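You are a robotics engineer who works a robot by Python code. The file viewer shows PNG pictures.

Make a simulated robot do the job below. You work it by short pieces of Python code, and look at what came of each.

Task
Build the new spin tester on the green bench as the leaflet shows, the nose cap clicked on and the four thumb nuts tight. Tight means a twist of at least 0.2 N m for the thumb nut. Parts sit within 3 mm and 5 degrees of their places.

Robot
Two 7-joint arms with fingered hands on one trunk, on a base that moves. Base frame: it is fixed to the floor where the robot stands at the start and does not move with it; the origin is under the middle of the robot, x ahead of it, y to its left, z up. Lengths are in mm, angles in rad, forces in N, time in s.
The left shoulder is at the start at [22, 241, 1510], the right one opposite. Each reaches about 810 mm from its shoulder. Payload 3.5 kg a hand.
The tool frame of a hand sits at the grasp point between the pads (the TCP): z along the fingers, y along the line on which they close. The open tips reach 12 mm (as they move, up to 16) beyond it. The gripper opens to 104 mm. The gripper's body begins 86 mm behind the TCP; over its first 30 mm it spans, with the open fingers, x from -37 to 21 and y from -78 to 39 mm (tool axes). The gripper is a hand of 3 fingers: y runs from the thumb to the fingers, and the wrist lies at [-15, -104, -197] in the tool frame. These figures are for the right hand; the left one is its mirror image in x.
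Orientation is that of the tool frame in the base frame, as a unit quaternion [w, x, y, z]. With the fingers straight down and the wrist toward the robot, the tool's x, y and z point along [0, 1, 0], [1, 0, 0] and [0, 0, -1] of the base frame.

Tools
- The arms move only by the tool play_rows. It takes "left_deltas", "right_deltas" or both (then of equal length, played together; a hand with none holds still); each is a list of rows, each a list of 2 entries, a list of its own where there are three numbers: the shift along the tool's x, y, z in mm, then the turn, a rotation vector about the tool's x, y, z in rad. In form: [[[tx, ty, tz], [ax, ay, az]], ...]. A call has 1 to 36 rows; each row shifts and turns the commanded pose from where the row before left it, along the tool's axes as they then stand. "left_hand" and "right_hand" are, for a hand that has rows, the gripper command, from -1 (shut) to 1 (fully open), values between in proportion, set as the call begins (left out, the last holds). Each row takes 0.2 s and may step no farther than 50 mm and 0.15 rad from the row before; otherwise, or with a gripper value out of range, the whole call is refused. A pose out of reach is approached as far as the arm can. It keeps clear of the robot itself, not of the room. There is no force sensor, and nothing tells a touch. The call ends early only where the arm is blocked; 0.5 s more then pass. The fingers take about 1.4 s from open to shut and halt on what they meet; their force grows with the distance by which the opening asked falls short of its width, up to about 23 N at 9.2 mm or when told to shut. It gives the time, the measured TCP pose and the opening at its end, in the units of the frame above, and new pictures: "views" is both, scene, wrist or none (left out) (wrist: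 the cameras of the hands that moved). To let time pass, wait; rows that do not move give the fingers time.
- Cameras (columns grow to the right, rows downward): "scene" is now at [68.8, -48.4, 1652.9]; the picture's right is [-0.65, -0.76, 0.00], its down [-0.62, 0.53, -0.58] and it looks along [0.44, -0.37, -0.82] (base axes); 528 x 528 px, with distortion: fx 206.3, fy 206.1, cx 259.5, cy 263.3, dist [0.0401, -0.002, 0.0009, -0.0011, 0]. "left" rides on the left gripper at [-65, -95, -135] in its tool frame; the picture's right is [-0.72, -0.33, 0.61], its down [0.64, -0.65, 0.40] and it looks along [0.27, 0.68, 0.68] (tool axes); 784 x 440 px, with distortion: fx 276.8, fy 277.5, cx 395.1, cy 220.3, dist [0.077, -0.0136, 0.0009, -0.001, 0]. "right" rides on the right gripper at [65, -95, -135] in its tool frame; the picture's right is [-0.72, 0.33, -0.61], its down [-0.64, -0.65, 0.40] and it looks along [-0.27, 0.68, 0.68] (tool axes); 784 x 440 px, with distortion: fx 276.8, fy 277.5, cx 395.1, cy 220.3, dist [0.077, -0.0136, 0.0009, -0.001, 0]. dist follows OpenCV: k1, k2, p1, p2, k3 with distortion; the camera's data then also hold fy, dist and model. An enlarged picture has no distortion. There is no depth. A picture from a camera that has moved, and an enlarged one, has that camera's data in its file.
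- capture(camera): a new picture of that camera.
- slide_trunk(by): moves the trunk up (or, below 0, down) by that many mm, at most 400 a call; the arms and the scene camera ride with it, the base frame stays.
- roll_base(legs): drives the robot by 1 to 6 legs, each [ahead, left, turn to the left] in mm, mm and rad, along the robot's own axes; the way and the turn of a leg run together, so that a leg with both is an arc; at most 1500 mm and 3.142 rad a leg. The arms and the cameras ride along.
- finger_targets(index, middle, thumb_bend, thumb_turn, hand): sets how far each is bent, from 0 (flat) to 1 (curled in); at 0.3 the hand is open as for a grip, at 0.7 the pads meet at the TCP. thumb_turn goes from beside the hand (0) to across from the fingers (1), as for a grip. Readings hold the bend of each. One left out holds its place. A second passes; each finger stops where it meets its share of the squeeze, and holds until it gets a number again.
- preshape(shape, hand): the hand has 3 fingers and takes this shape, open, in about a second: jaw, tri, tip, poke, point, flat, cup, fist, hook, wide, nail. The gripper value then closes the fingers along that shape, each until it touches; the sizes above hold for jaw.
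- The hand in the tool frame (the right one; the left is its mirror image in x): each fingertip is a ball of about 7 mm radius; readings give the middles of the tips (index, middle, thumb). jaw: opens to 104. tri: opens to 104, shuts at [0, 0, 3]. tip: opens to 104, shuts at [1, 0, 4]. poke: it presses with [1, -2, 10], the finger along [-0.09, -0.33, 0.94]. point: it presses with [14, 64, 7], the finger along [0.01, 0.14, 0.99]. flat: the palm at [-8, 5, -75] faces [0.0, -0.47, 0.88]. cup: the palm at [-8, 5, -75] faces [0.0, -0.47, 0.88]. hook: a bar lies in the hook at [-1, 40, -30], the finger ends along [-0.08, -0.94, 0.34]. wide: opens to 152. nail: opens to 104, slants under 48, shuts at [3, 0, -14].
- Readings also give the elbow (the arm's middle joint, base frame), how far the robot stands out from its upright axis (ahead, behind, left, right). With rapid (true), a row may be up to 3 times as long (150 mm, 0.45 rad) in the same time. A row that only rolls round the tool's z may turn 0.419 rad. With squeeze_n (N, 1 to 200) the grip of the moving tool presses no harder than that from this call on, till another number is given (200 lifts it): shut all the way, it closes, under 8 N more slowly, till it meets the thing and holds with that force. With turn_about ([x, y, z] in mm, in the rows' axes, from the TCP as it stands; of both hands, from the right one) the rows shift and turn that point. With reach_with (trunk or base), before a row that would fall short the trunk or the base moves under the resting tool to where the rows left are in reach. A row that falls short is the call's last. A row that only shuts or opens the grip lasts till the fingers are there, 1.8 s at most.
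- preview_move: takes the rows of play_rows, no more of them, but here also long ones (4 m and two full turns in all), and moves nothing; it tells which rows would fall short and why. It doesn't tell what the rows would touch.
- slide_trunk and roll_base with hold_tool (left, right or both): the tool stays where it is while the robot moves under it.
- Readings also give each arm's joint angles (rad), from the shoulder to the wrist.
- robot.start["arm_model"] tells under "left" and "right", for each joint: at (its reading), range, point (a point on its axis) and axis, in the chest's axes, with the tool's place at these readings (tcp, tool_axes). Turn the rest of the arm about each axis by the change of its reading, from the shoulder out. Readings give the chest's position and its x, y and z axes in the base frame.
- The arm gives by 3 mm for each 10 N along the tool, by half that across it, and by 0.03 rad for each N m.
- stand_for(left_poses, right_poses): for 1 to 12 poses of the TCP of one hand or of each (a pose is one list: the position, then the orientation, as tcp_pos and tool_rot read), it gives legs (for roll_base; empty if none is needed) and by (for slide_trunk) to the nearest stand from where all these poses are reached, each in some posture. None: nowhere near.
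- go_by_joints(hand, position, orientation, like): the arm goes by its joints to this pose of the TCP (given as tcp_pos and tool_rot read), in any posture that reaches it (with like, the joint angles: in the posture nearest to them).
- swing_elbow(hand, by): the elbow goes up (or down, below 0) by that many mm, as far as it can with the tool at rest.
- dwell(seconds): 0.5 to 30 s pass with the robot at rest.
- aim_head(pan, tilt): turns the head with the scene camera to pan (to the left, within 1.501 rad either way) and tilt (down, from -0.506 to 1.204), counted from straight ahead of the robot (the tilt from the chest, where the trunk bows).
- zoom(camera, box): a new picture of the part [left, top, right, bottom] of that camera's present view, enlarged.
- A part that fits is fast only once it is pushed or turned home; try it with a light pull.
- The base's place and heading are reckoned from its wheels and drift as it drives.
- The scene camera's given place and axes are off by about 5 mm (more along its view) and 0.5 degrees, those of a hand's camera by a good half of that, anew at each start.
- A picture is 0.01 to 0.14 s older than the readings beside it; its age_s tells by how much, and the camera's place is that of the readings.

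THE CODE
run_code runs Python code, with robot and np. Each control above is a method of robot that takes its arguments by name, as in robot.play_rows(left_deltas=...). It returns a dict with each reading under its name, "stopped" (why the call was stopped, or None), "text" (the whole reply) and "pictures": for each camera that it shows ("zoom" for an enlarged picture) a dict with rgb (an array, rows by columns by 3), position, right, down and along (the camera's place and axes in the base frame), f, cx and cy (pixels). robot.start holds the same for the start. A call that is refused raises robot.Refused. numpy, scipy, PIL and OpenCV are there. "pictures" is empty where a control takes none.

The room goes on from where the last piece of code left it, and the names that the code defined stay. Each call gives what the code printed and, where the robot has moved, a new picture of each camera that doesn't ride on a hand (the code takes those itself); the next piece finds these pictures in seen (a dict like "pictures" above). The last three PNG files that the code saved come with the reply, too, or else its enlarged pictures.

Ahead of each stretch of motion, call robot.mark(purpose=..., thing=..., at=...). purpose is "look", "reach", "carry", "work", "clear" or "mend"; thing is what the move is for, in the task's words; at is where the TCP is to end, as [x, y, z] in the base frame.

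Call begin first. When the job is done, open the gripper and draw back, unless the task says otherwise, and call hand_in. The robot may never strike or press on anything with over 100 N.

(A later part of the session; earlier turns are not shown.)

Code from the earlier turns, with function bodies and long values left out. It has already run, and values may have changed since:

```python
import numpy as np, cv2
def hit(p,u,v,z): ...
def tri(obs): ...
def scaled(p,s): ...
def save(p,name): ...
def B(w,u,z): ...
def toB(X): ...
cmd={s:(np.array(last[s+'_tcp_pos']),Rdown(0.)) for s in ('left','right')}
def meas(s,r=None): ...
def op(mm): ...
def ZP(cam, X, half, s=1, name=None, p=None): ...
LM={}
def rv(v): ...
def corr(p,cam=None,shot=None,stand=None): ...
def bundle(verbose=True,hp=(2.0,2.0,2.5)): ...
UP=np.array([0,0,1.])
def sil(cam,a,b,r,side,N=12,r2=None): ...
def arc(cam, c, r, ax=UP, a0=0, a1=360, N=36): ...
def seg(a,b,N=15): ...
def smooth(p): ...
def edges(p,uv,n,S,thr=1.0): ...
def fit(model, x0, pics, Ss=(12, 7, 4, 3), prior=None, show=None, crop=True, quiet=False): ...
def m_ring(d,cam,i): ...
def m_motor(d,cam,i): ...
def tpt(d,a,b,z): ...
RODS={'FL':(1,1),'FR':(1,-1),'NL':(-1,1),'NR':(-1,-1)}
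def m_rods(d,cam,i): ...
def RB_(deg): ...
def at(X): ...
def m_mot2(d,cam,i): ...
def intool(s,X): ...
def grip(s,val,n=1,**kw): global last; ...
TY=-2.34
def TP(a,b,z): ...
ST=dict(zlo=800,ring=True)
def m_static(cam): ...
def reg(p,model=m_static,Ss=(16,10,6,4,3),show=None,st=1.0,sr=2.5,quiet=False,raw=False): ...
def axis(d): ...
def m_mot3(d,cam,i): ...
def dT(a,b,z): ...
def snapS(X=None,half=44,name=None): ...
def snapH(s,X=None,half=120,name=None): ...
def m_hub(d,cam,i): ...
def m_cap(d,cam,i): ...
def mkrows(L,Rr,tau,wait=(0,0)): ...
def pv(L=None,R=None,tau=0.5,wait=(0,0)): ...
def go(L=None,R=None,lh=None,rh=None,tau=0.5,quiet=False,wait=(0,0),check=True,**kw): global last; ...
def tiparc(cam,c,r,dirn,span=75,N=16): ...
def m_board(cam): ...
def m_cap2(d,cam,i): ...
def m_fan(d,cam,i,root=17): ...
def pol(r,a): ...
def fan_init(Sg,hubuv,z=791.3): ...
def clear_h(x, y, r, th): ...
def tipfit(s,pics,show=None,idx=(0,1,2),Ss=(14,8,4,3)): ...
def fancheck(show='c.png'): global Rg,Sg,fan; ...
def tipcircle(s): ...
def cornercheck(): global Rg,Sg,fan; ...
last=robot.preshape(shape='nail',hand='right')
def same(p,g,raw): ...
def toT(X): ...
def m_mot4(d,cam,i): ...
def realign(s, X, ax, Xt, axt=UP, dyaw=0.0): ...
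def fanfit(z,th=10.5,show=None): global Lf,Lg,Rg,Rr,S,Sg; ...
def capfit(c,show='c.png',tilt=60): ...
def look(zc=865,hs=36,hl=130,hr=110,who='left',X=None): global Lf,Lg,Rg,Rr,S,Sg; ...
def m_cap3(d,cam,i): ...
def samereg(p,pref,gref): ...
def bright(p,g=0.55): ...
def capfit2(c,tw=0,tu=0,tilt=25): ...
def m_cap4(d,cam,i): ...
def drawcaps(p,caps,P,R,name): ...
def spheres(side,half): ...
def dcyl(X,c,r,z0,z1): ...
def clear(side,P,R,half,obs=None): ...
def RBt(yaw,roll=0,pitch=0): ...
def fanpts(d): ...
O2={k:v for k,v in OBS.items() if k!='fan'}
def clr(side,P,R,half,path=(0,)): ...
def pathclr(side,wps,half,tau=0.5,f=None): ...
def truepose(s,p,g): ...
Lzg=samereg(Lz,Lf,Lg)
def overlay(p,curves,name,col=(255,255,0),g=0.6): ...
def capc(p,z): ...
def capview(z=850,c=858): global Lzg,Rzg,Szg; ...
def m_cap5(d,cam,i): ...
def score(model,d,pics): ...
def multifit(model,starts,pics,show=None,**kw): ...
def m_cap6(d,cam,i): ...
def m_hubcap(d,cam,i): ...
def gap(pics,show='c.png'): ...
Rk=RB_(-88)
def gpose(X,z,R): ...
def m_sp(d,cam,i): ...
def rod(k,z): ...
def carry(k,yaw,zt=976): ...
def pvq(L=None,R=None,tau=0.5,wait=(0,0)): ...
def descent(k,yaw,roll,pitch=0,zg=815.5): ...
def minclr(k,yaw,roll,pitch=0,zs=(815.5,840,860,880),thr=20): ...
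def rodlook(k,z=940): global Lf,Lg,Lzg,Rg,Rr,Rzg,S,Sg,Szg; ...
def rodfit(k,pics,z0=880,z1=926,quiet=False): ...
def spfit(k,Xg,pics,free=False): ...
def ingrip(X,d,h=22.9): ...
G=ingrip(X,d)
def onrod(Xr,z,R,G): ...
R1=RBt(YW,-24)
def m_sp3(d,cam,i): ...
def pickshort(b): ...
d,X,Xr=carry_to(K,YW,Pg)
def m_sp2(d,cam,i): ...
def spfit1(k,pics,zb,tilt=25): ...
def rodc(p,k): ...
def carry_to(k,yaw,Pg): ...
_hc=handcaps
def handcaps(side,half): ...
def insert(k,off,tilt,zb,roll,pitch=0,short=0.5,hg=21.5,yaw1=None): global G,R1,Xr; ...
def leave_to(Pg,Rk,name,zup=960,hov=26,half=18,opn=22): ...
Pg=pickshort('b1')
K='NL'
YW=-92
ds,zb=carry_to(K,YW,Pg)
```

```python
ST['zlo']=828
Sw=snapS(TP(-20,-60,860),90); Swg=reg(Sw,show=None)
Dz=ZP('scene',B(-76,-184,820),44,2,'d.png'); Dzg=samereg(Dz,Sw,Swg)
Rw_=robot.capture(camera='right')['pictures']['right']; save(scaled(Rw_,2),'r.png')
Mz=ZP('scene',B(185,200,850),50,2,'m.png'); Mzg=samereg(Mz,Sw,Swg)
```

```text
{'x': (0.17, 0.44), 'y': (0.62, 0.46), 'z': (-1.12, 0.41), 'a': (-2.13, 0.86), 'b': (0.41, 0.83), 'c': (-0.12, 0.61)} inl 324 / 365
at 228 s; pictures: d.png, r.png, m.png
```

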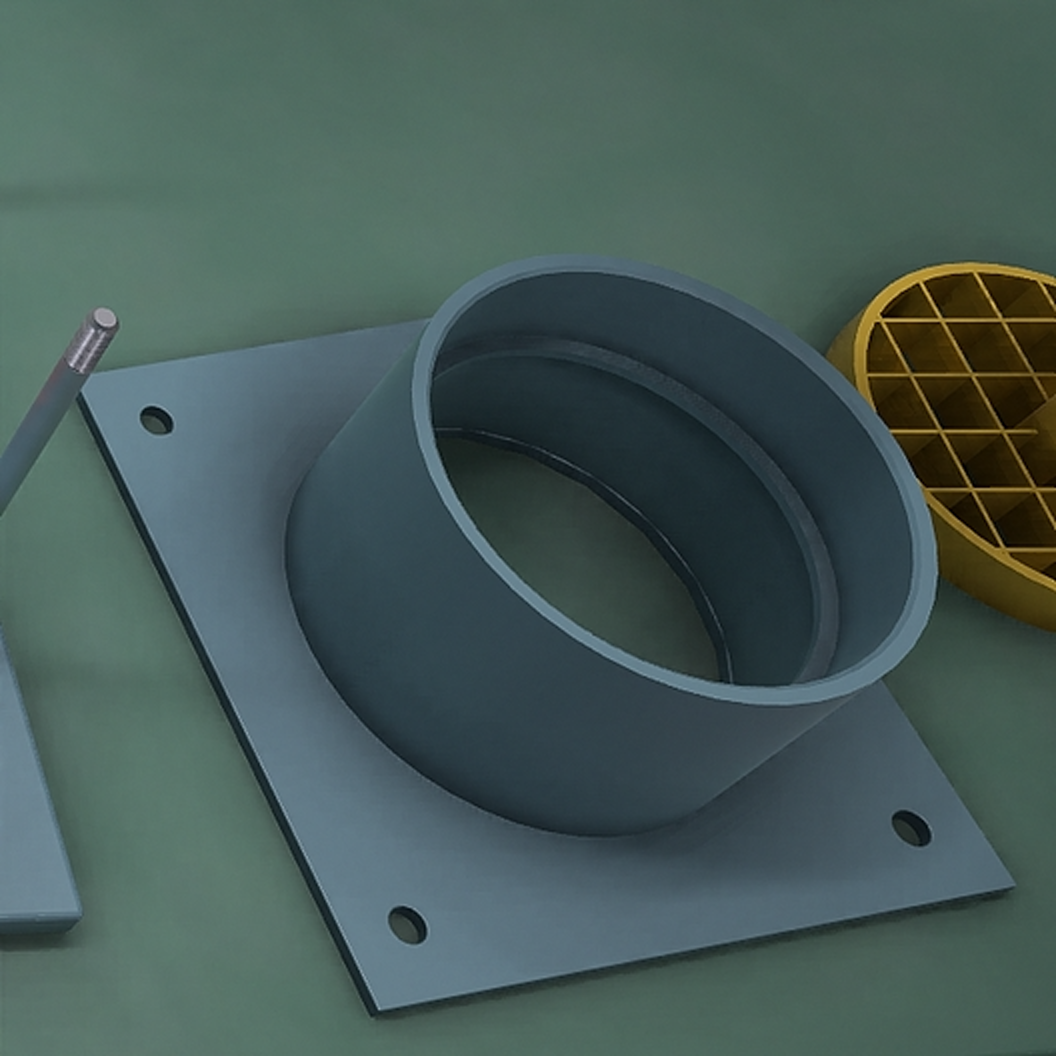

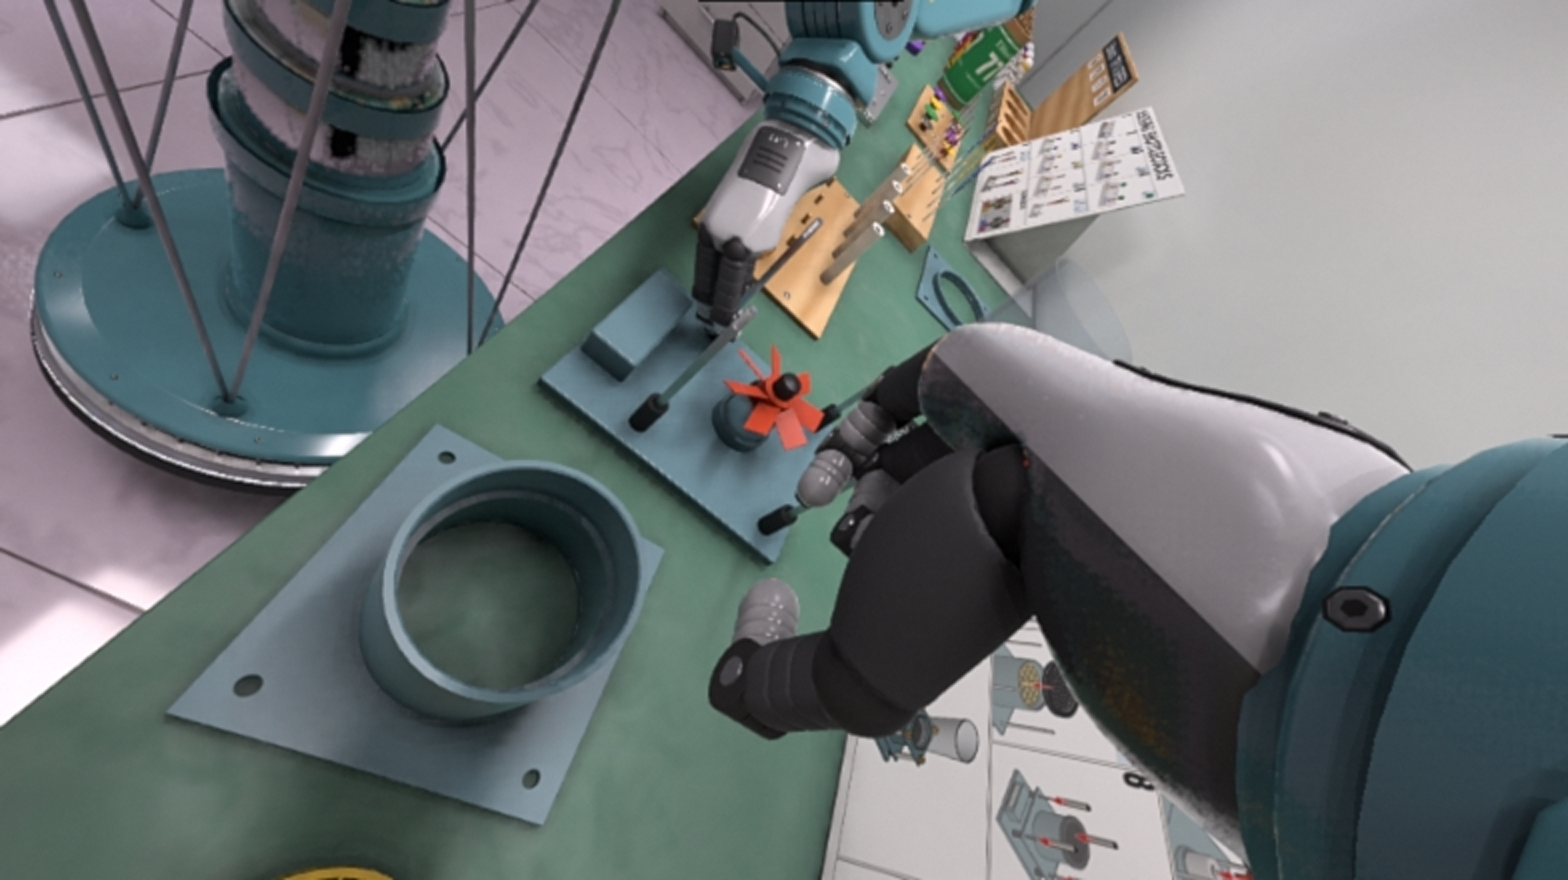

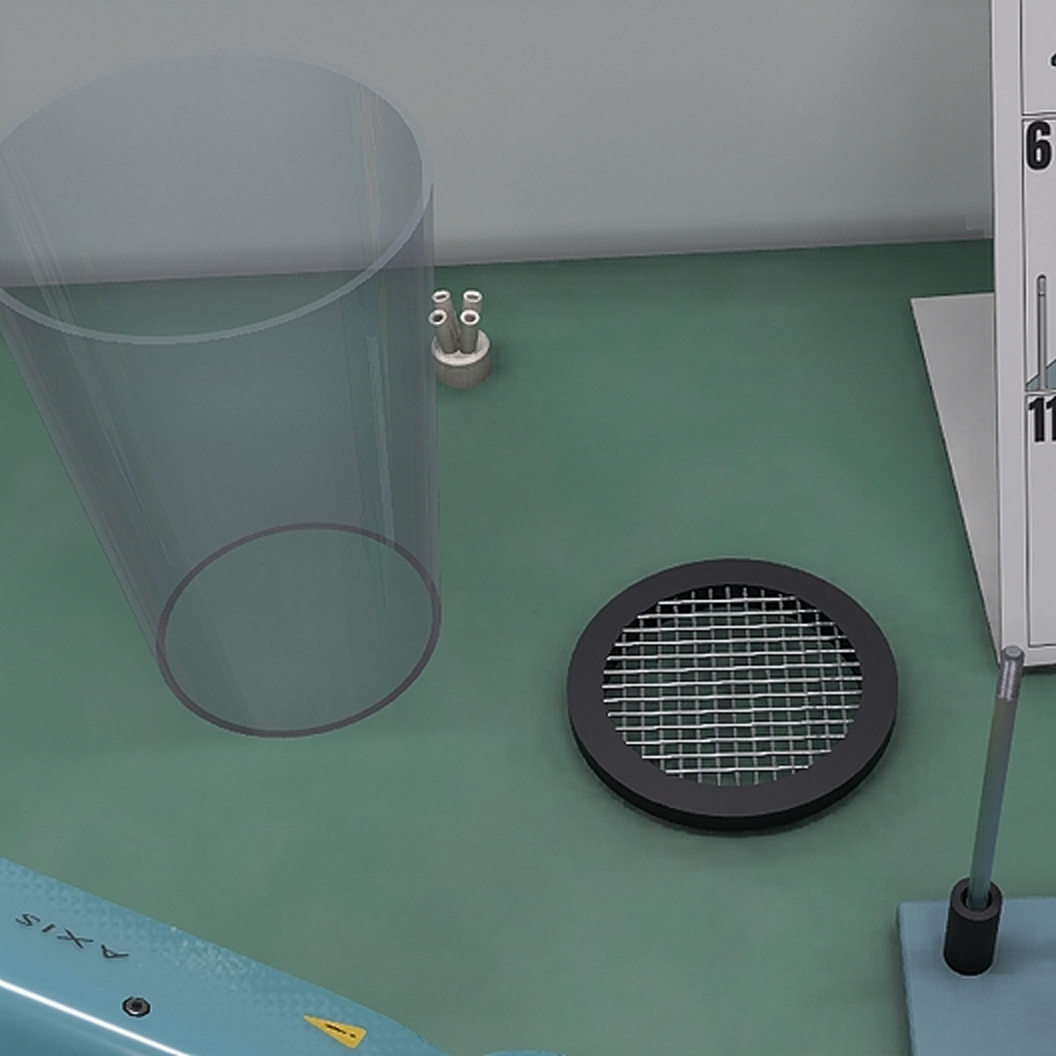

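```python
def frame(d):
    ax=axis(d); e1=B(1,0,0)-B(0,0,0); e1=e1-ax*(e1@ax); e1/=np.linalg.norm(e1); e2=np.cross(ax,e1); a=np.radians(d['th'])
    ea=np.cos(a)*e1+np.sin(a)*e2; return B(d['w'],d['u'],d['z']),ea,np.cross(ax,ea),ax
DU=dict(s=73,rh=4,ro=50,ri=47,H=70,hp=59.94)
def m_duct(d,cam,i):
    g=lambda k:d.get(k,DU[k]); c,ea,eb,ax=frame(d); s=g('s'); out=[]
    for a,b in RODS.values(): out.append(arc(cam,c+(ea*a+eb*b)*g('hp'),g('rh'),ax,0,340,16))
    q=[c+ea*s*a+eb*s*b for a,b in ((1,1),(1,-1),(-1,-1),(-1,1))]
    for j in range(4): out.append(seg(q[j]*.95+q[(j+1)%4]*.05,q[j]*.05+q[(j+1)%4]*.95,20))
    out+=[arc(cam,c+ax*g('H'),g('ro'),ax,0,355,50),arc(cam,c+ax*g('H'),g('ri'),ax,0,355,50),arc(cam,c,g('ro'),ax,-75,75,20)]
    out+=[sil(cam,c+ax*3,c+ax*(g('H')-3),g('ro'),s_,10) for s_ in (-1,1)]
    return out
Rr=snapH('right',TP(0,0,850),160); Rg=reg(Rr,Ss=(24,16,10,6,4,3)); Rd=ZP('right',B(-76,-184,810),200,2); Rdg=samereg(Rd,Rr,Rg)
X0,e0=tri([(Dzg,675,478),(corr(dict(scaled(Rw_,2),cam='right')),513,578)]); print(toB(X0),e0)
st=[dict(w=-76.2,u=-184.1,z=783.3,th=5.3,s=73,rh=4,ro=50,ri=47,H=h) for h in (60,65,70,75)]
DP=multifit(m_duct,st,[Dzg,Rdg],show='c.png',Ss=(24,14,8,5,3))
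def m_ring(d,cam,i):
    c=B(d['w'],d['u'],d['z']); return [arc(cam,c,d['ro'],UP,0,355,60),arc(cam,c,d['ri'],UP,0,355,50),arc(cam,c-[0,0,d['t']],d['ro'],UP,-80,80,30)]
c=toB(hit(Mzg,733,686,792)); print(c)
MP=multifit(m_ring,[dict(w=c[0],u=c[1],z=792,ro=56,ri=44,t=t) for t in (6,10)],[Mzg],Ss=(24,14,8,5,3),prior=dict(z=.01))
def m_tube(d,cam,i):
    c=B(d['w'],d['u'],d['z']); ax=axis(d); t=c+ax*d['H']; return [arc(cam,c,d['r0'],ax,0,355,50),arc(cam,c,d['r0']-2.2,ax,0,355,50),arc(cam,t,d['r1'],ax,0,355,60),arc(cam,t,d['r1']-2.2,ax,0,355,60)]
c=toB(hit(Mzg,298,630,779.5)); print(c)
TU=multifit(m_tube,[dict(w=c[0],u=c[1],z=779.5,r0=50,r1=65,H=h) for h in (180,190,200,210)],[Mzg],Ss=(24,14,8,5,3),prior=dict(z=.01),show='t.png')
```

```text
{'x': (-0.14, 0.19), 'y': (0.72, 0.25), 'z': (-0.58, 0.24), 'a': (1.49, 0.75), 'b': (-1.36, 0.57), 'c': (-1.33, 0.48)} inl 264 / 365
[ -78.6 -189.7  852.6] [2.1 2.1]
0.731 {'w': -76.3, 'u': -184.4, 'z': 783.3, 'th': 5.5, 's': 74.6, 'rh': 3.8, 'ro': 50.8, 'ri': 46.6, 'H': 75.8}
0.731 {'w': -76.3, 'u': -184.4, 'z': 783.3, 'th': 5.5, 's': 74.6, 'rh': 3.8, 'ro': 50.8, 'ri': 46.6, 'H': 75.8}
0.571 {'w': -76.4, 'u': -184.3, 'z': 783.4, 'th': 5.5, 's': 74.7, 'rh': 3.8, 'ro': 50.6, 'ri': 48.1, 'H': 72.3}
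[160.  135.7 792. ]
0.823 {'w': 162.2, 'u': 135.8, 'z': 792.0, 'ro': 54.6, 'ri': 39.3, 't': 8.0}
0.822 {'w': 162.2, 'u': 135.8, 'z': 792.0, 'ro': 54.6, 'ri': 39.2, 't': 8.0}
[206.  282.3 779.5]
0.588 {'w': 208.1, 'u': 282.4, 'z': 779.5, 'r0': 48.3, 'r1': 64.9, 'H': 189.0}
0.588 {'w': 208.1, 'u': 282.4, 'z': 779.5, 'r0': 48.3, 'r1': 64.9, 'H': 189.0}
0.588 {'w': 208.1, 'u': 282.4, 'z': 779.5, 'r0': 48.3, 'r1': 64.9, 'H': 189.0}
at 228 s; pictures: c.png, t.png
```

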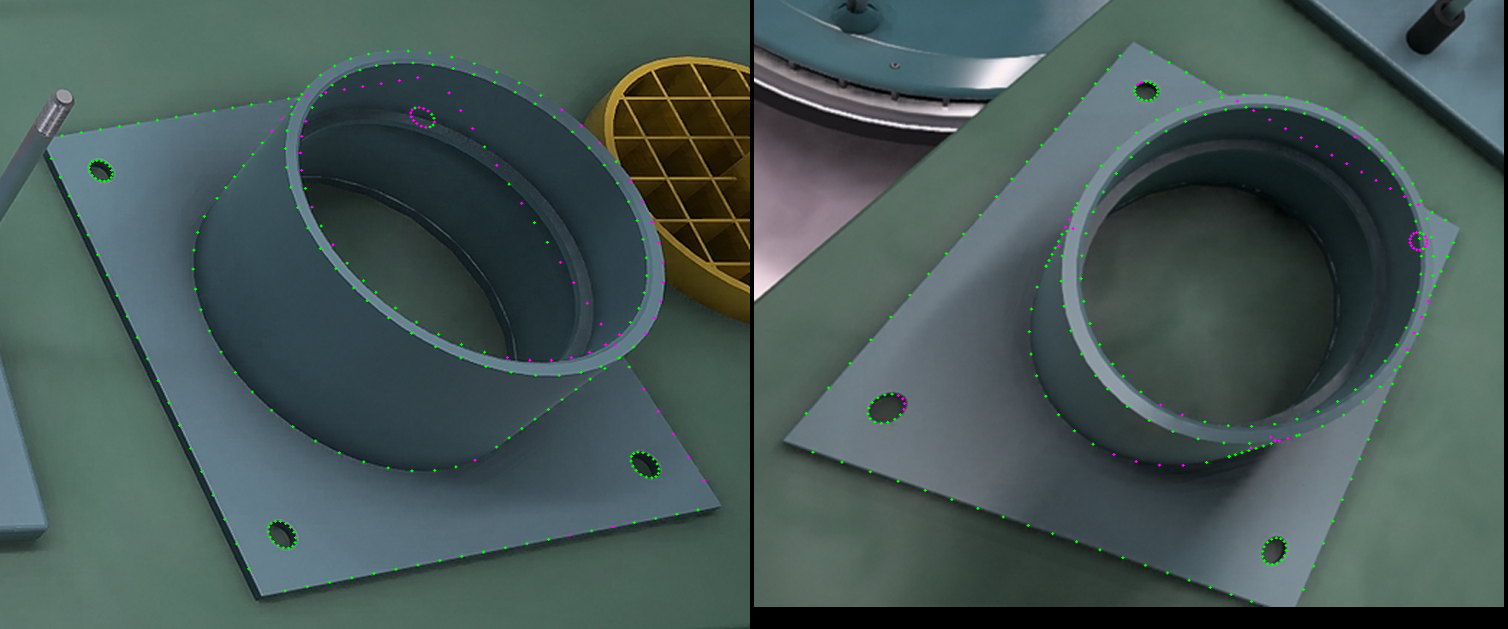

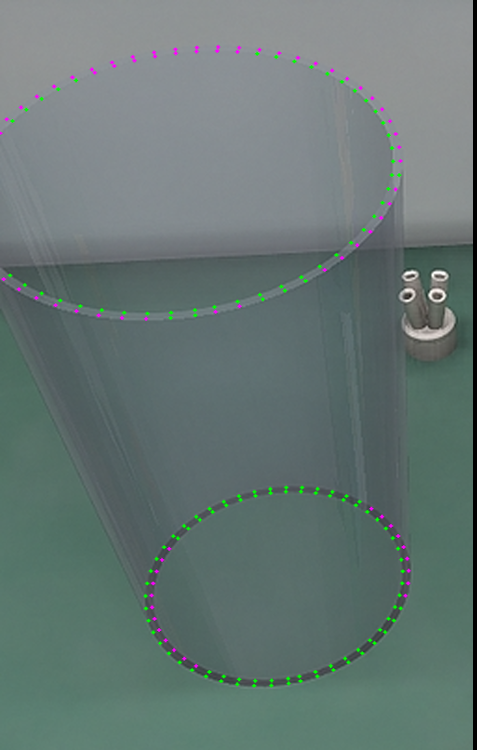

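```python
DU.update(s=74.7,rh=3.85,ro=50.8,ri=46.7,H=75.8)
O2['tube']=(B(208,282.4,0),66,780,970)
Pc,Rc=cmd['left']; g=Pc+Rc@G; Pw=B(30,215,985)
robot.mark(purpose='clear',thing='short spacer',at=at(Pw))
grip('left',op(22),1)
Lw=[(onrod(g,885,Rc,G),Rc,130),(onrod(g,962,RB_(YW),G),RB_(YW),130,0.7),(Pw,RB_(-60),200)]
pathclr('left',Lw,18); r=go(Lw,None,tau=0.5)
robot.mark(purpose='reach',thing='duct',at=at(B(-76.3,-184.4,853)))
r=robot.preshape(shape='wide',hand='right'); last=r; print(r['right_width'],r['right_fingertips'],r['clock'])
for y0 in (95.5,5.5):
    Rd0=RB_(y0); Rd1=RB_(y0-7.84)
    print(y0); pv(None,[(B(-76.3,-184.4,900),Rd0,150),(B(-76.3,-184.4,853),Rd0,80),(B(-76.3,-184.4,1016),Rd0,150),(TP(0,0,1016),Rd1,150),(TP(0,0,896),Rd1,150)])
save(snapS(TP(0,0,860),50),'s.png'); save(snapH('left',TP(0,0,900),200),'l.png')
```

```text
left width 19.4 tips [[-5.3, 18.2, 4.3], [10.3, 17.9, 3.6], [-0.8, -19.7, 3.0]] bend [0.61, 0.62, 0.63, 1.0] t 228.8 None
14 {'FL': (77.6, 'm3', 9), 'FR': (133.5, 'm2', 5), 'NL': (4.1, 't3', 0), 'NR': (74.7, 'm1', 4), 'mot': (36.3, 'm2', 0), 'shaft': (46.3, 'm2', 1), 'w1': (225.8, 't3', 13), 'w2': (179.0, 't3', 13), 'w3': (138.6, 't3', 13), 'w4': (111.1, 't3', 13), 'tube': (102.6, 'm2', 13), 'duct': (167.6, 'm1', 0), 'fan': (13.8, 'm2', 0)}
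14 rows: ['every row is in reach']
left P [ 573.5 -491.1  984.9] B [ 29.5 215.7 984.9] err [-0.3  0.8 -0.1] rot mrad [-2.  -0.2 -2.4] w 19.4 q [1.74, 0.86, -1.73, 2.06, 1.27, -0.84, 0.45]
t 232.0 stopped None [] chest [146.8, -406.5, 1214.7]
150.1 [[5.7, 80.6, -13.9], [-10.7, 81.5, -12.9], [-0.9, -82.9, -14.5]] 232.9
95.5
25 rows: ['every row is in reach']
5.5
34 rows: ['every row is in reach']
at 233 s; pictures: scene, s.png, l.png
```

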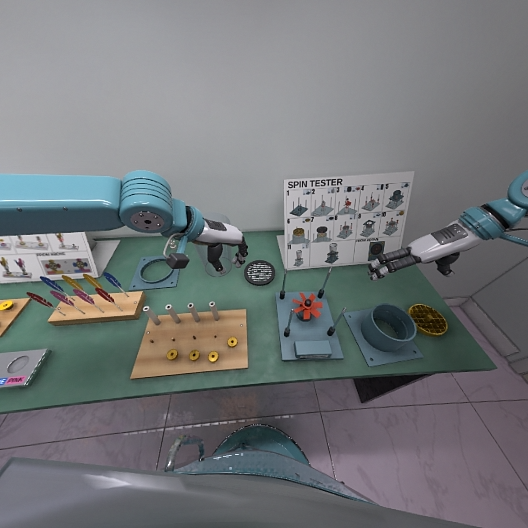

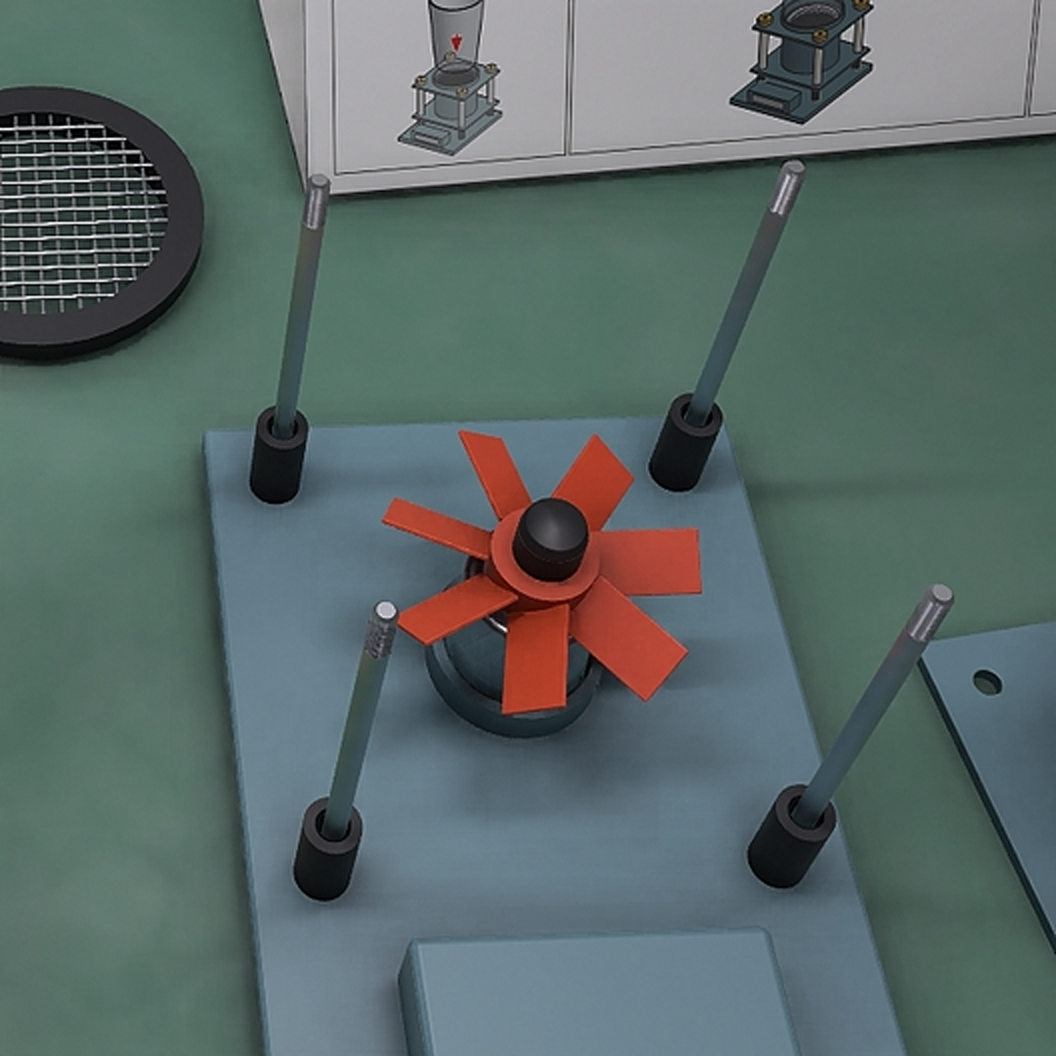

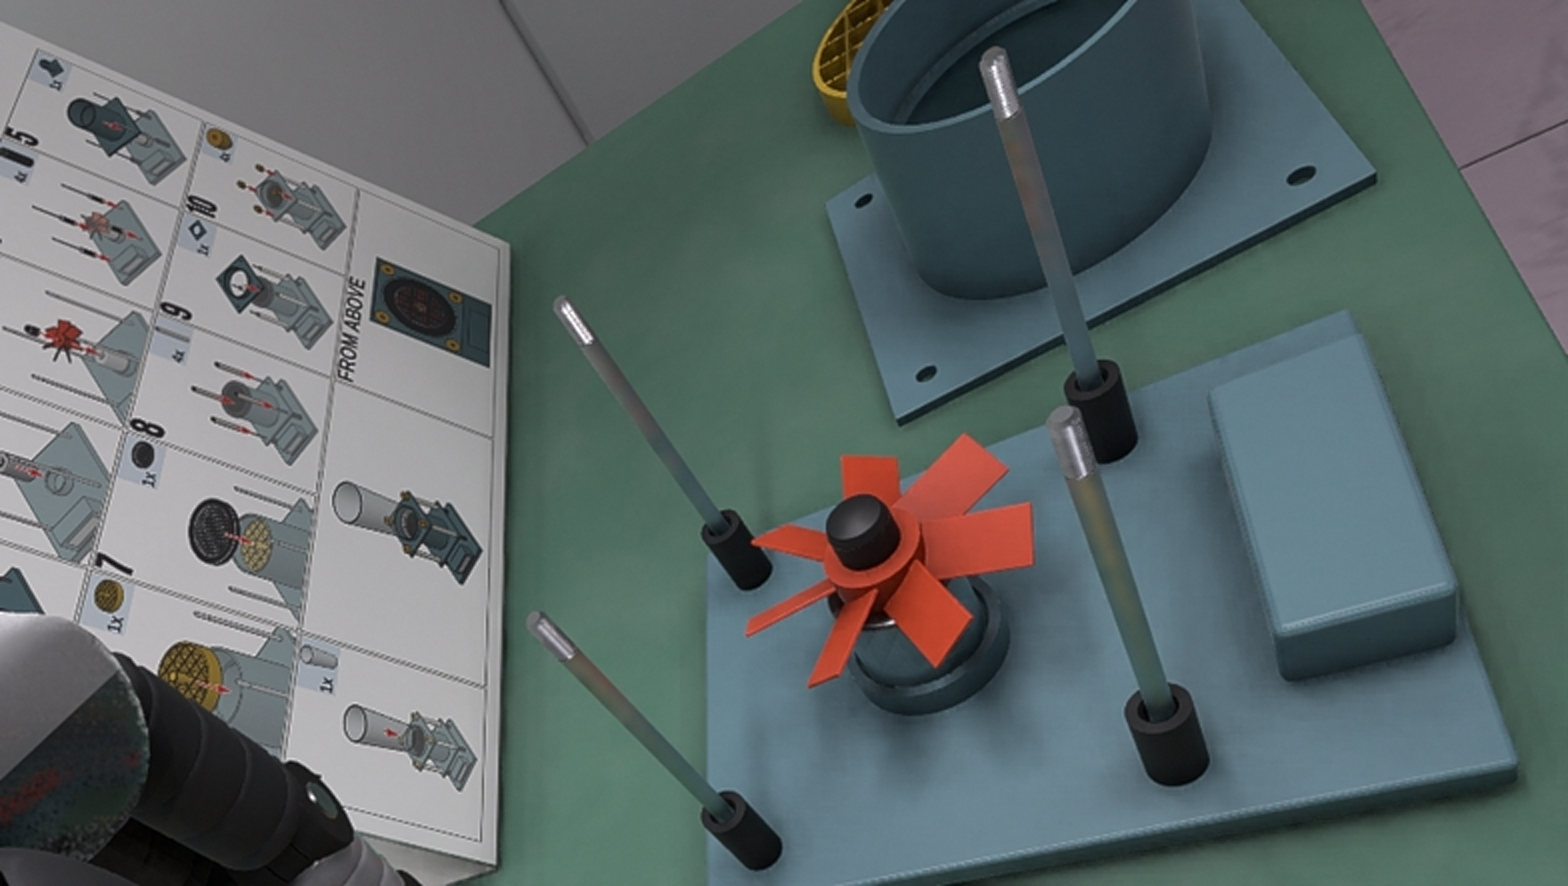

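```python
def opw(mm): return float(np.clip(mm/152*2-1,-1,1))
Rd0=RB_(95.5); DG=np.array([-1.5,-0.5,3.0])
Pg=B(-76.3,-184.4,849.0)-Rd0@DG
r=go(None,[(Pg+[0,0,70],Rd0,130),(Pg+[0,0,28],Rd0,80)],rh=opw(122),tau=0.4)
print(r['right_fingertips'])
Rr=snapH('right',meas('right')[0]+[0,0,-50],230,'r.png'); S=ZP('scene',B(-76,-184,840),50,2,'s.png')
D2=fit(m_duct,{k:DP[k] for k in ('w','u','z','th')},[corr(Rr)],Ss=(20,12,7,4,3),prior=dict(z=.01))
print(intool('right',B(D2['w'],D2['u'],849)))
```

```text
8 rows: ['every row is in reach']
right P [ 358.8 -844.6  880.8] B [ -78.1 -183.7  880.8] err [-0.1  0.4  0.8] rot mrad [-4.2 -1.6 -5.7] w 123.0 q [0.69, 0.85, -0.5, 1.56, 1.62, -1.67, -1.44]
t 234.9 stopped None [] chest [146.9, -406.5, 1214.7]
[[6.0, 67.6, -1.9], [-10.5, 67.8, -1.9], [0.4, -66.9, -3.1]]
{'w': (-76.9, 0.03), 'u': (-184.96, 0.03), 'z': (783.32, 0.01), 'th': (5.42, 0.04)} inl 154 / 284
[-1.  -1.3 31.8]
at 235 s; pictures: scene, r.png, s.png
```

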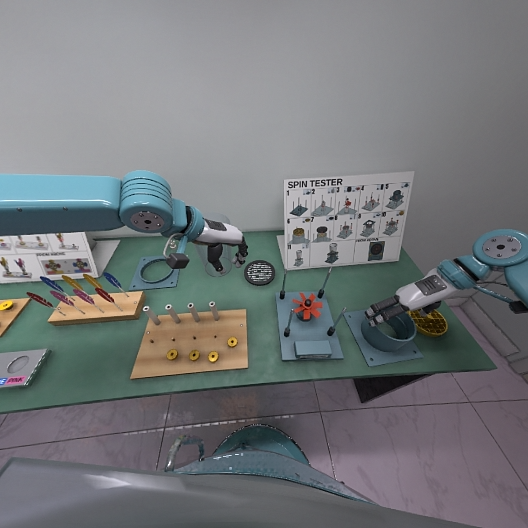

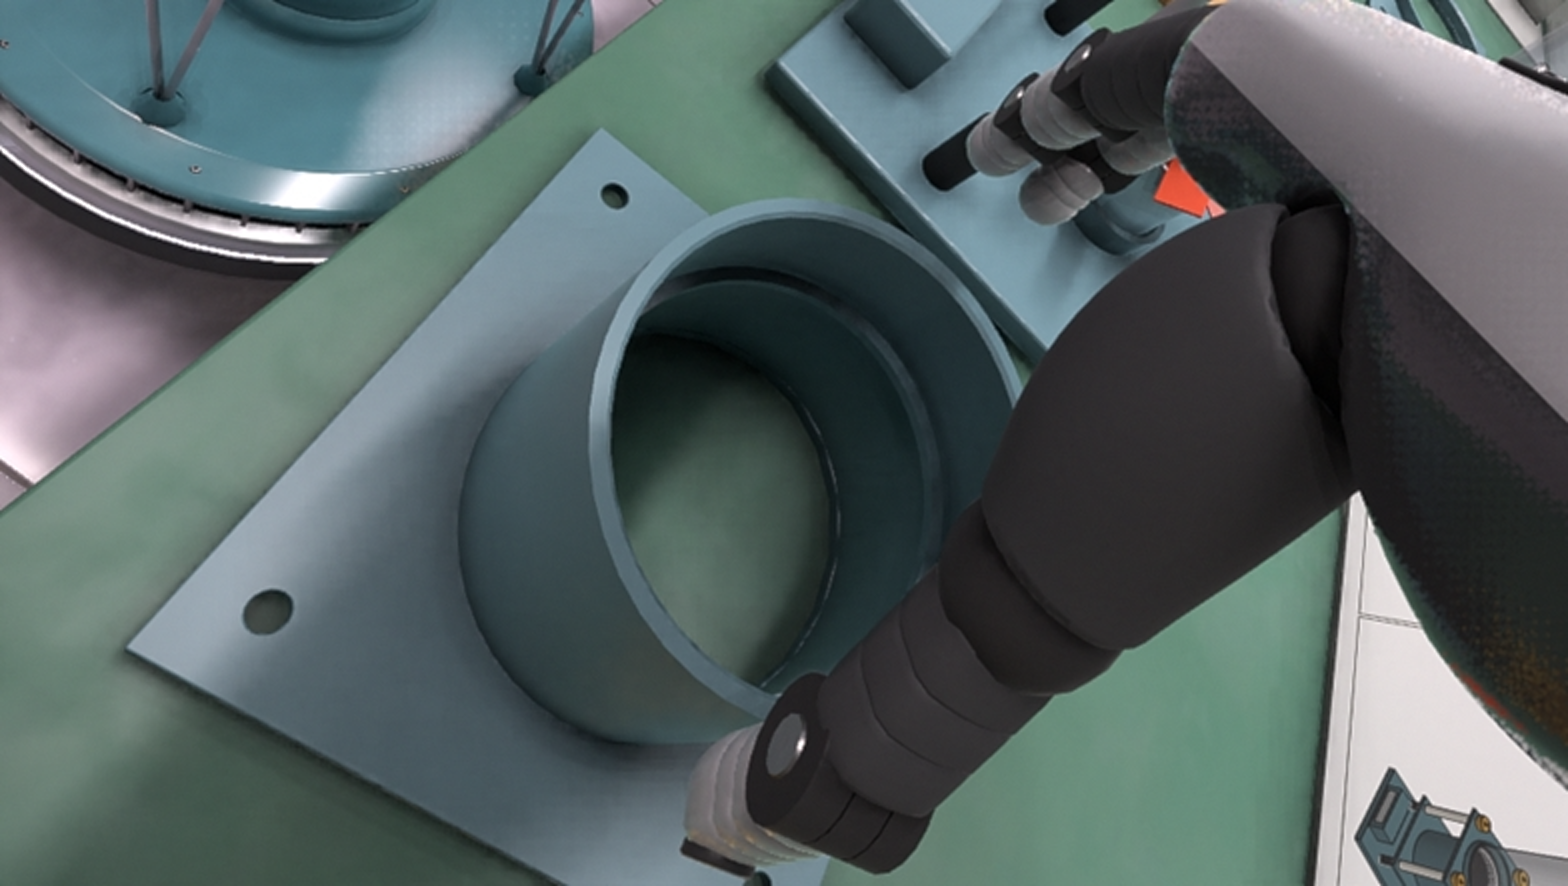

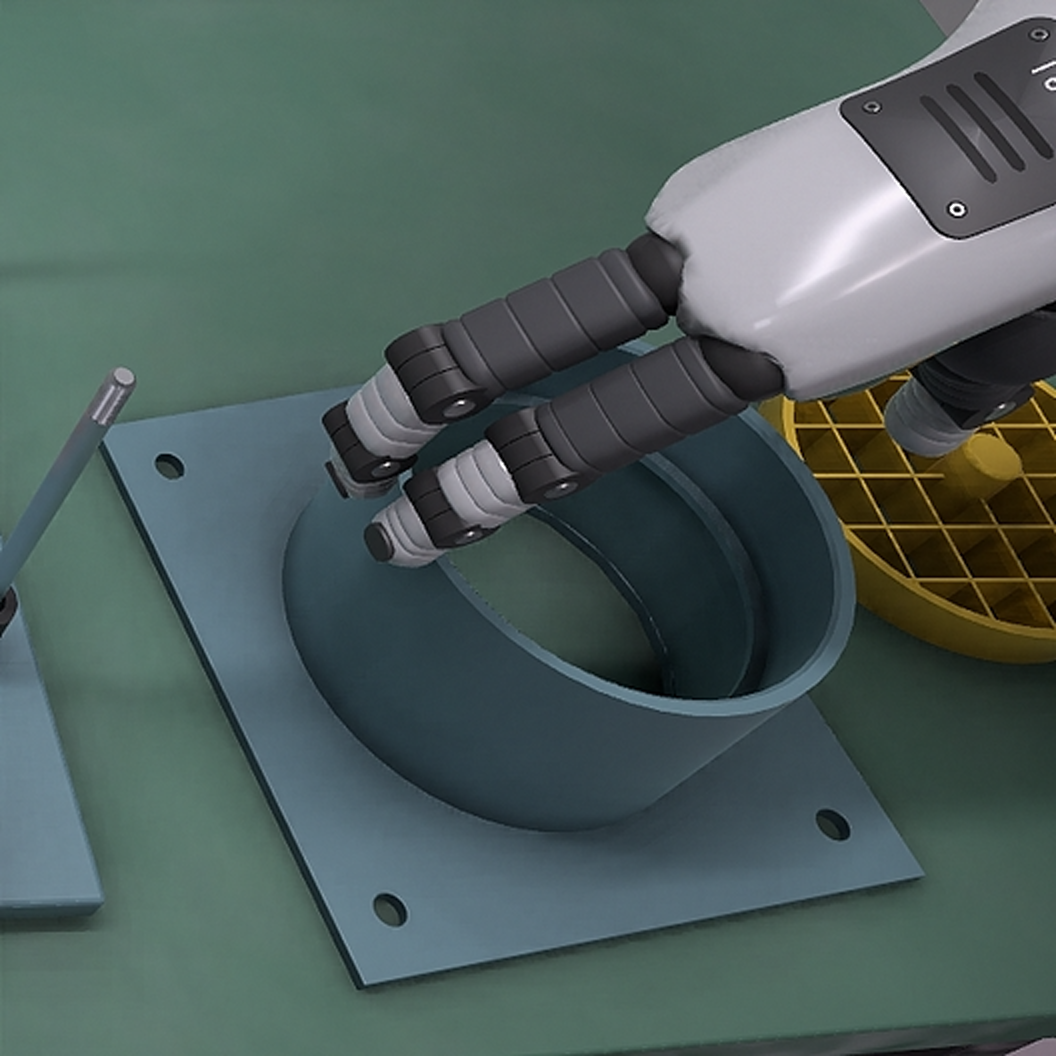

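```python
Sg=corr(S); Rg=corr(Rr)
for k,o in {'iPIP':[(Sg,562,486),(Rg,1077,55)],'iDIP':[(Sg,470,533),(Rg,1015,98)],'tIP':[(Sg,1003,406),(Rg,787,744)]}.items():
    X,e=tri(o); print(k,intool('right',X),e)
```

```text
iPIP [ 15.7  54.8 -40.3] [0.8 0.8]
iDIP [ 13.3  63.5 -16.4] [0.6 0.6]
tIP [  8.1 -65.  -24. ] [0.8 0.8]
at 235 s; pictures: none, as the robot has not moved
```

```python
Pg=B(-76.5,-184.6,859.1)-Rd0@[-1.5,0,-3.0]+[0,0,-0.6]
r=go(None,[(Pg,Rd0,50)],tau=0.3,quiet=True)
r=grip('right',-1,4,squeeze_n=15)
robot.mark(purpose='carry',thing='duct',at=at(TP(0,0,899)))
r=go(None,[(Pg+[0,0,20],Rd0,40)],tau=0.3)
print(r['right_fingertips'])
Rr=snapH('right',meas('right')[0]+[0,0,-40],230,'r.png'); S=ZP('scene',B(-76,-184,850),50,2,'s.png'); Lf=snapH('left',B(-76,-184,850),100)
def ductfit(pics,c,th,show='c.png'):
    st=[dict(w=c[0],u=c[1],z=c[2]+dz,th=th,tw=0,tu=0) for dz in (0,-2,2)]
    d=multifit(m_duct,st,pics,show=show,Ss=(24,14,8,5,3),prior=dict(tw=100,tu=100))
    X=B(d['w'],d['u'],d['z']); print('rim in tool',intool('right',X+axis(d)*DU['H'])); return d,X
d,X=ductfit([corr(S),corr(Rr),corr(Lf)],[-76.3,-184.4,803],5.5,None)
```

```text
4 rows: ['every row is in reach']
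right width 99.1 tips [[6.2, 52.8, 3.3], [-10.4, 50.9, 4.6], [0.0, -60.0, 0.9]] bend [0.33, 0.36, 0.33, 0.97] t 237.9 None
4 rows: ['every row is in reach']
right P [ 357.5 -846.3  876.8] B [ -78.8 -185.7  876.8] err [-1.1 -0.6  1.3] rot mrad [-4.2 -1.6 -5.7] w 98.7 q [0.68, 0.85, -0.5, 1.55, 1.61, -1.66, -1.45]
t 239.0 stopped None [] chest [147.0, -406.7, 1214.7]
[[6.6, 53.1, 4.6], [-10.4, 50.9, 4.6], [-0.9, -61.0, 1.6]]
0.449 {'w': -72.3, 'u': -188.3, 'z': 800.2, 'th': 5.9, 'tw': -27.4, 'tu': -2.7}
0.448 {'w': -72.3, 'u': -188.3, 'z': 800.2, 'th': 5.9, 'tw': -27.3, 'tu': -2.9}
0.448 {'w': -72.3, 'u': -188.3, 'z': 800.2, 'th': 5.9, 'tw': -27.4, 'tu': -2.6}
rim in tool [-4.2 -3.2  0.8]
at 239 s; pictures: scene, r.png, s.png
```

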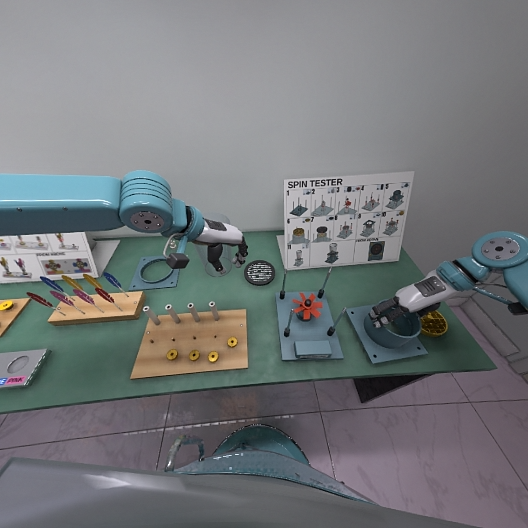

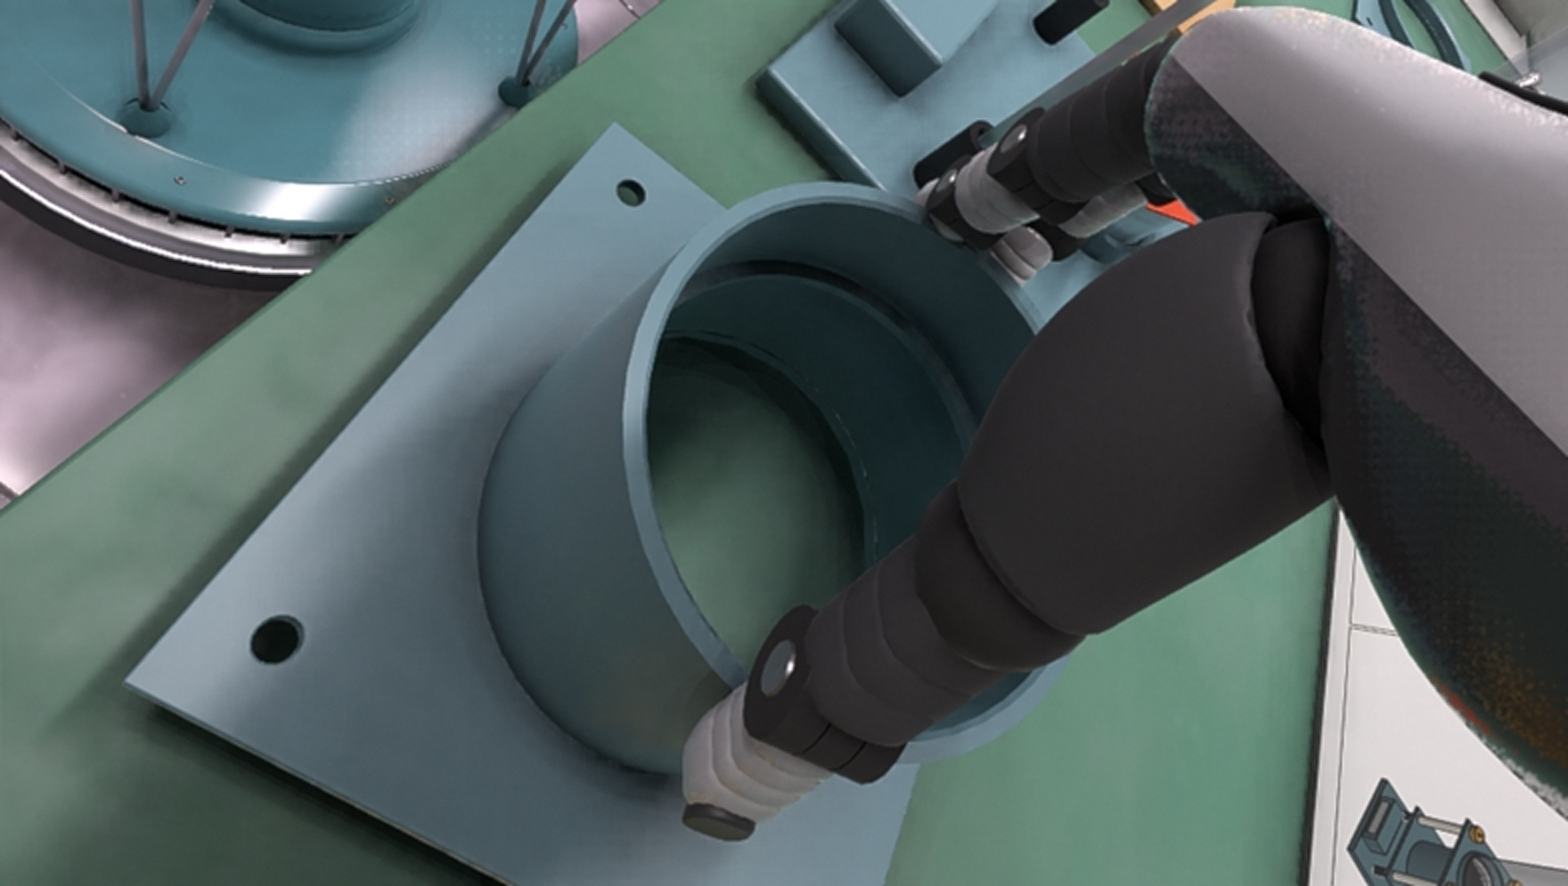

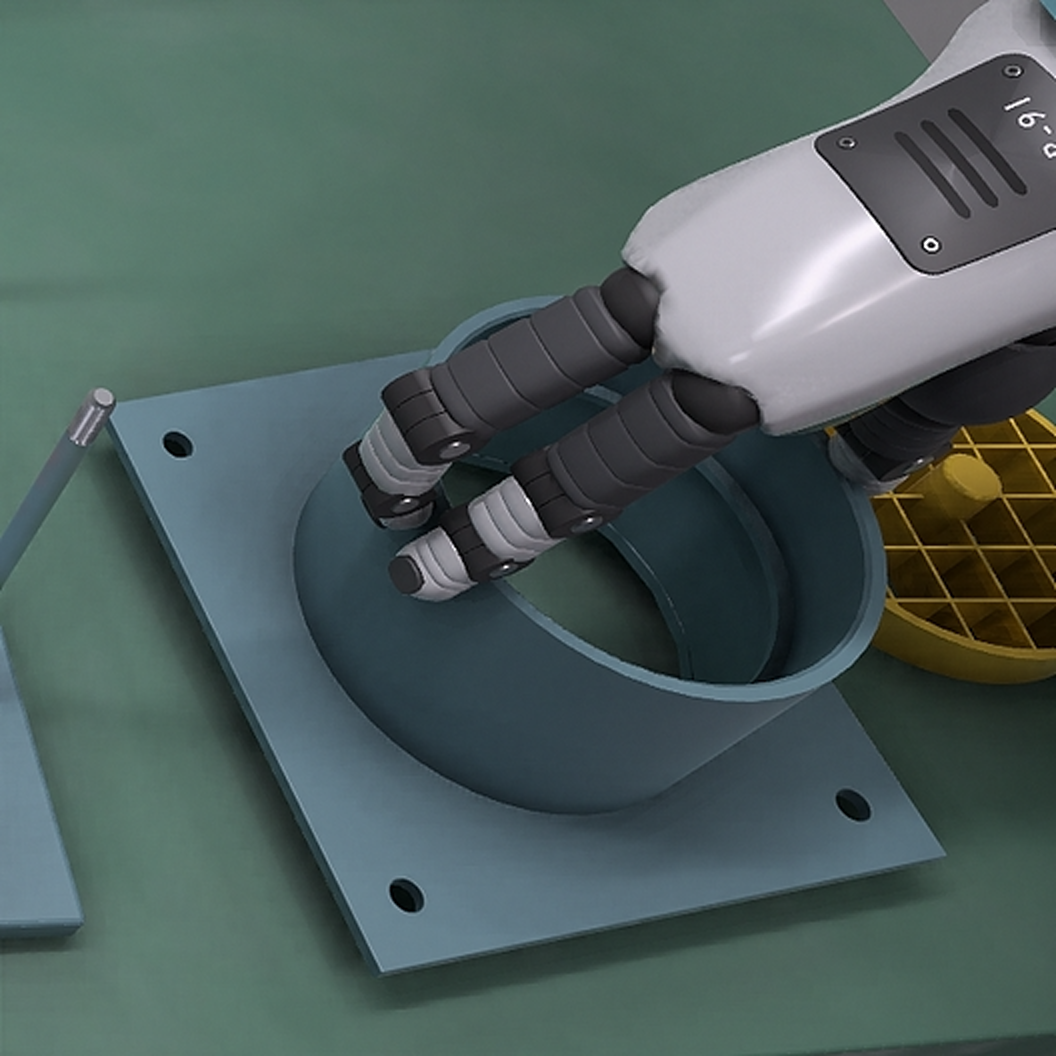

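```python
def inhand(d0,show=None):
    p=snapH('right',meas('right')[0]+[0,0,-40],230); q=corr(p)
    d=fit(m_duct,d0,[q],Ss=(24,14,8,5,3),prior=dict(tw=100,tu=100),show=show)
    X=B(d['w'],d['u'],d['z']); print('rim in tool',intool('right',X+axis(d)*DU['H']),'axis',(meas('right')[1].T@axis(d)*1000).round()); return d
d1=inhand(d,'c.png')
last=robot.dwell(seconds=1.0)
d2=inhand(d1); print(last['right_fingertips'])
```

```text
{'w': (-72.52, 0.03), 'u': (-188.22, 0.04), 'z': (800.46, 0.09), 'th': (6.08, 0.04), 'tw': (-23.27, 0.64), 'tu': (-3.69, 0.62)} inl 144 / 284
rim in tool [-4.3 -3.2  0.6] axis [   21.    -5. -1000.]
{'w': (-72.62, 0.03), 'u': (-188.28, 0.04), 'z': (800.23, 0.09), 'th': (6.06, 0.04), 'tw': (-20.21, 0.65), 'tu': (-3.33, 0.61)} inl 148 / 284
rim in tool [-4.3 -3.3  0.6] axis [   18.    -5. -1000.]
[[6.6, 53.1, 4.6], [-10.4, 50.9, 4.6], [-0.9, -61.0, 1.6]]
at 240 s; pictures: scene, c.png
```

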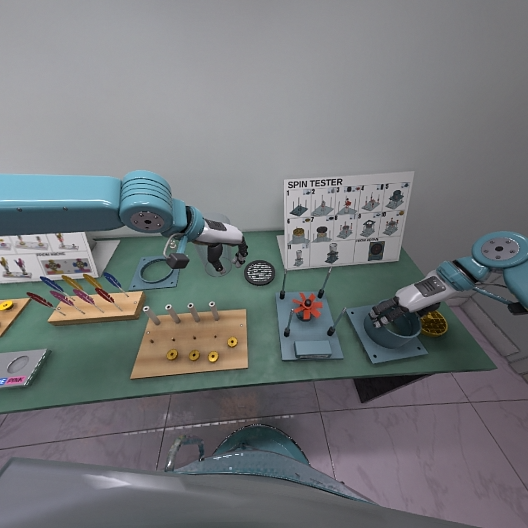

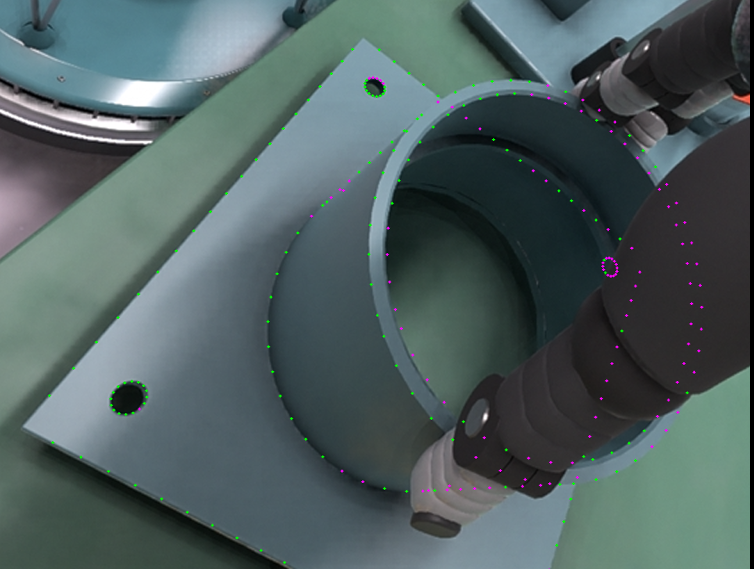

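```python
d=d2; X=B(d['w'],d['u'],d['z'])
Pt_,Rt_=realign('right',X,axis(dict(tw=-15,tu=-3)),TP(0,0,932.4+5+4),dyaw=TY-d['th'])
Pc,Rc=cmd['right']; zt=Pt_[2]+7
W1=[(np.r_[Pc[:2],zt],Rc,110)]; W2=[(np.r_[Pt_[:2],zt],Rt_,120),(Pt_,Rt_,25)]
pv(None,W1+W2)
r=go(None,W1,tau=0.6)
P,R=meas('right'); c=toB(X+[0,0,zt-Pc[2]]); d3=inhand(dict(d,z=c[2]))
rim=intool('right',B(d3['w'],d3['u'],d3['z'])+axis(d3)*DU['H']); assert rim[2]<1.8
r=go(None,W2,tau=0.6)
ST['more']=[]; ST['ring']=False
S=snapS(TP(0,0,930),62,'s.png'); Lf=snapH('left',TP(0,0,920),200,'l.png'); Rr=snapH('right',TP(0,0,950),230,'r.png')
```

```text
20 rows: ['every row is in reach']
10 rows: ['every row is in reach']
right P [ 358.8 -845.1 1025.1] B [ -77.9 -184.1 1025.1] err [0.2 0.6 1.4] rot mrad [-4.2 -1.6 -5.7] w 98.3 q [1.02, 0.97, -0.56, 1.66, 1.87, -1.82, -1.18]
t 242.3 stopped None [] chest [147.9, -406.3, 1212.5]
{'w': (-74.01, 0.03), 'u': (-187.22, 0.05), 'z': (949.02, 0.09), 'th': (5.6, 0.04), 'tw': (-23.72, 0.66), 'tu': (-4.59, 0.64)} inl 137 / 284
rim in tool [-1.8 -3.6  0.3] axis [   22.    -6. -1000.]
14 rows: ['every row is in reach']
right P [ 478.  -666.7 1016.3] B [ -13.2   20.4 1016.3] err [-0.2 -0.  -0.4] rot mrad [-2.9  1.2 -6.3] w 98.0 q [1.17, 0.5, -0.81, 1.7, 1.58, -1.59, -0.66]
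t 245.4 stopped None [] chest [148.4, -406.3, 1213.9]
at 245 s; pictures: scene, s.png, l.png, r.png
```

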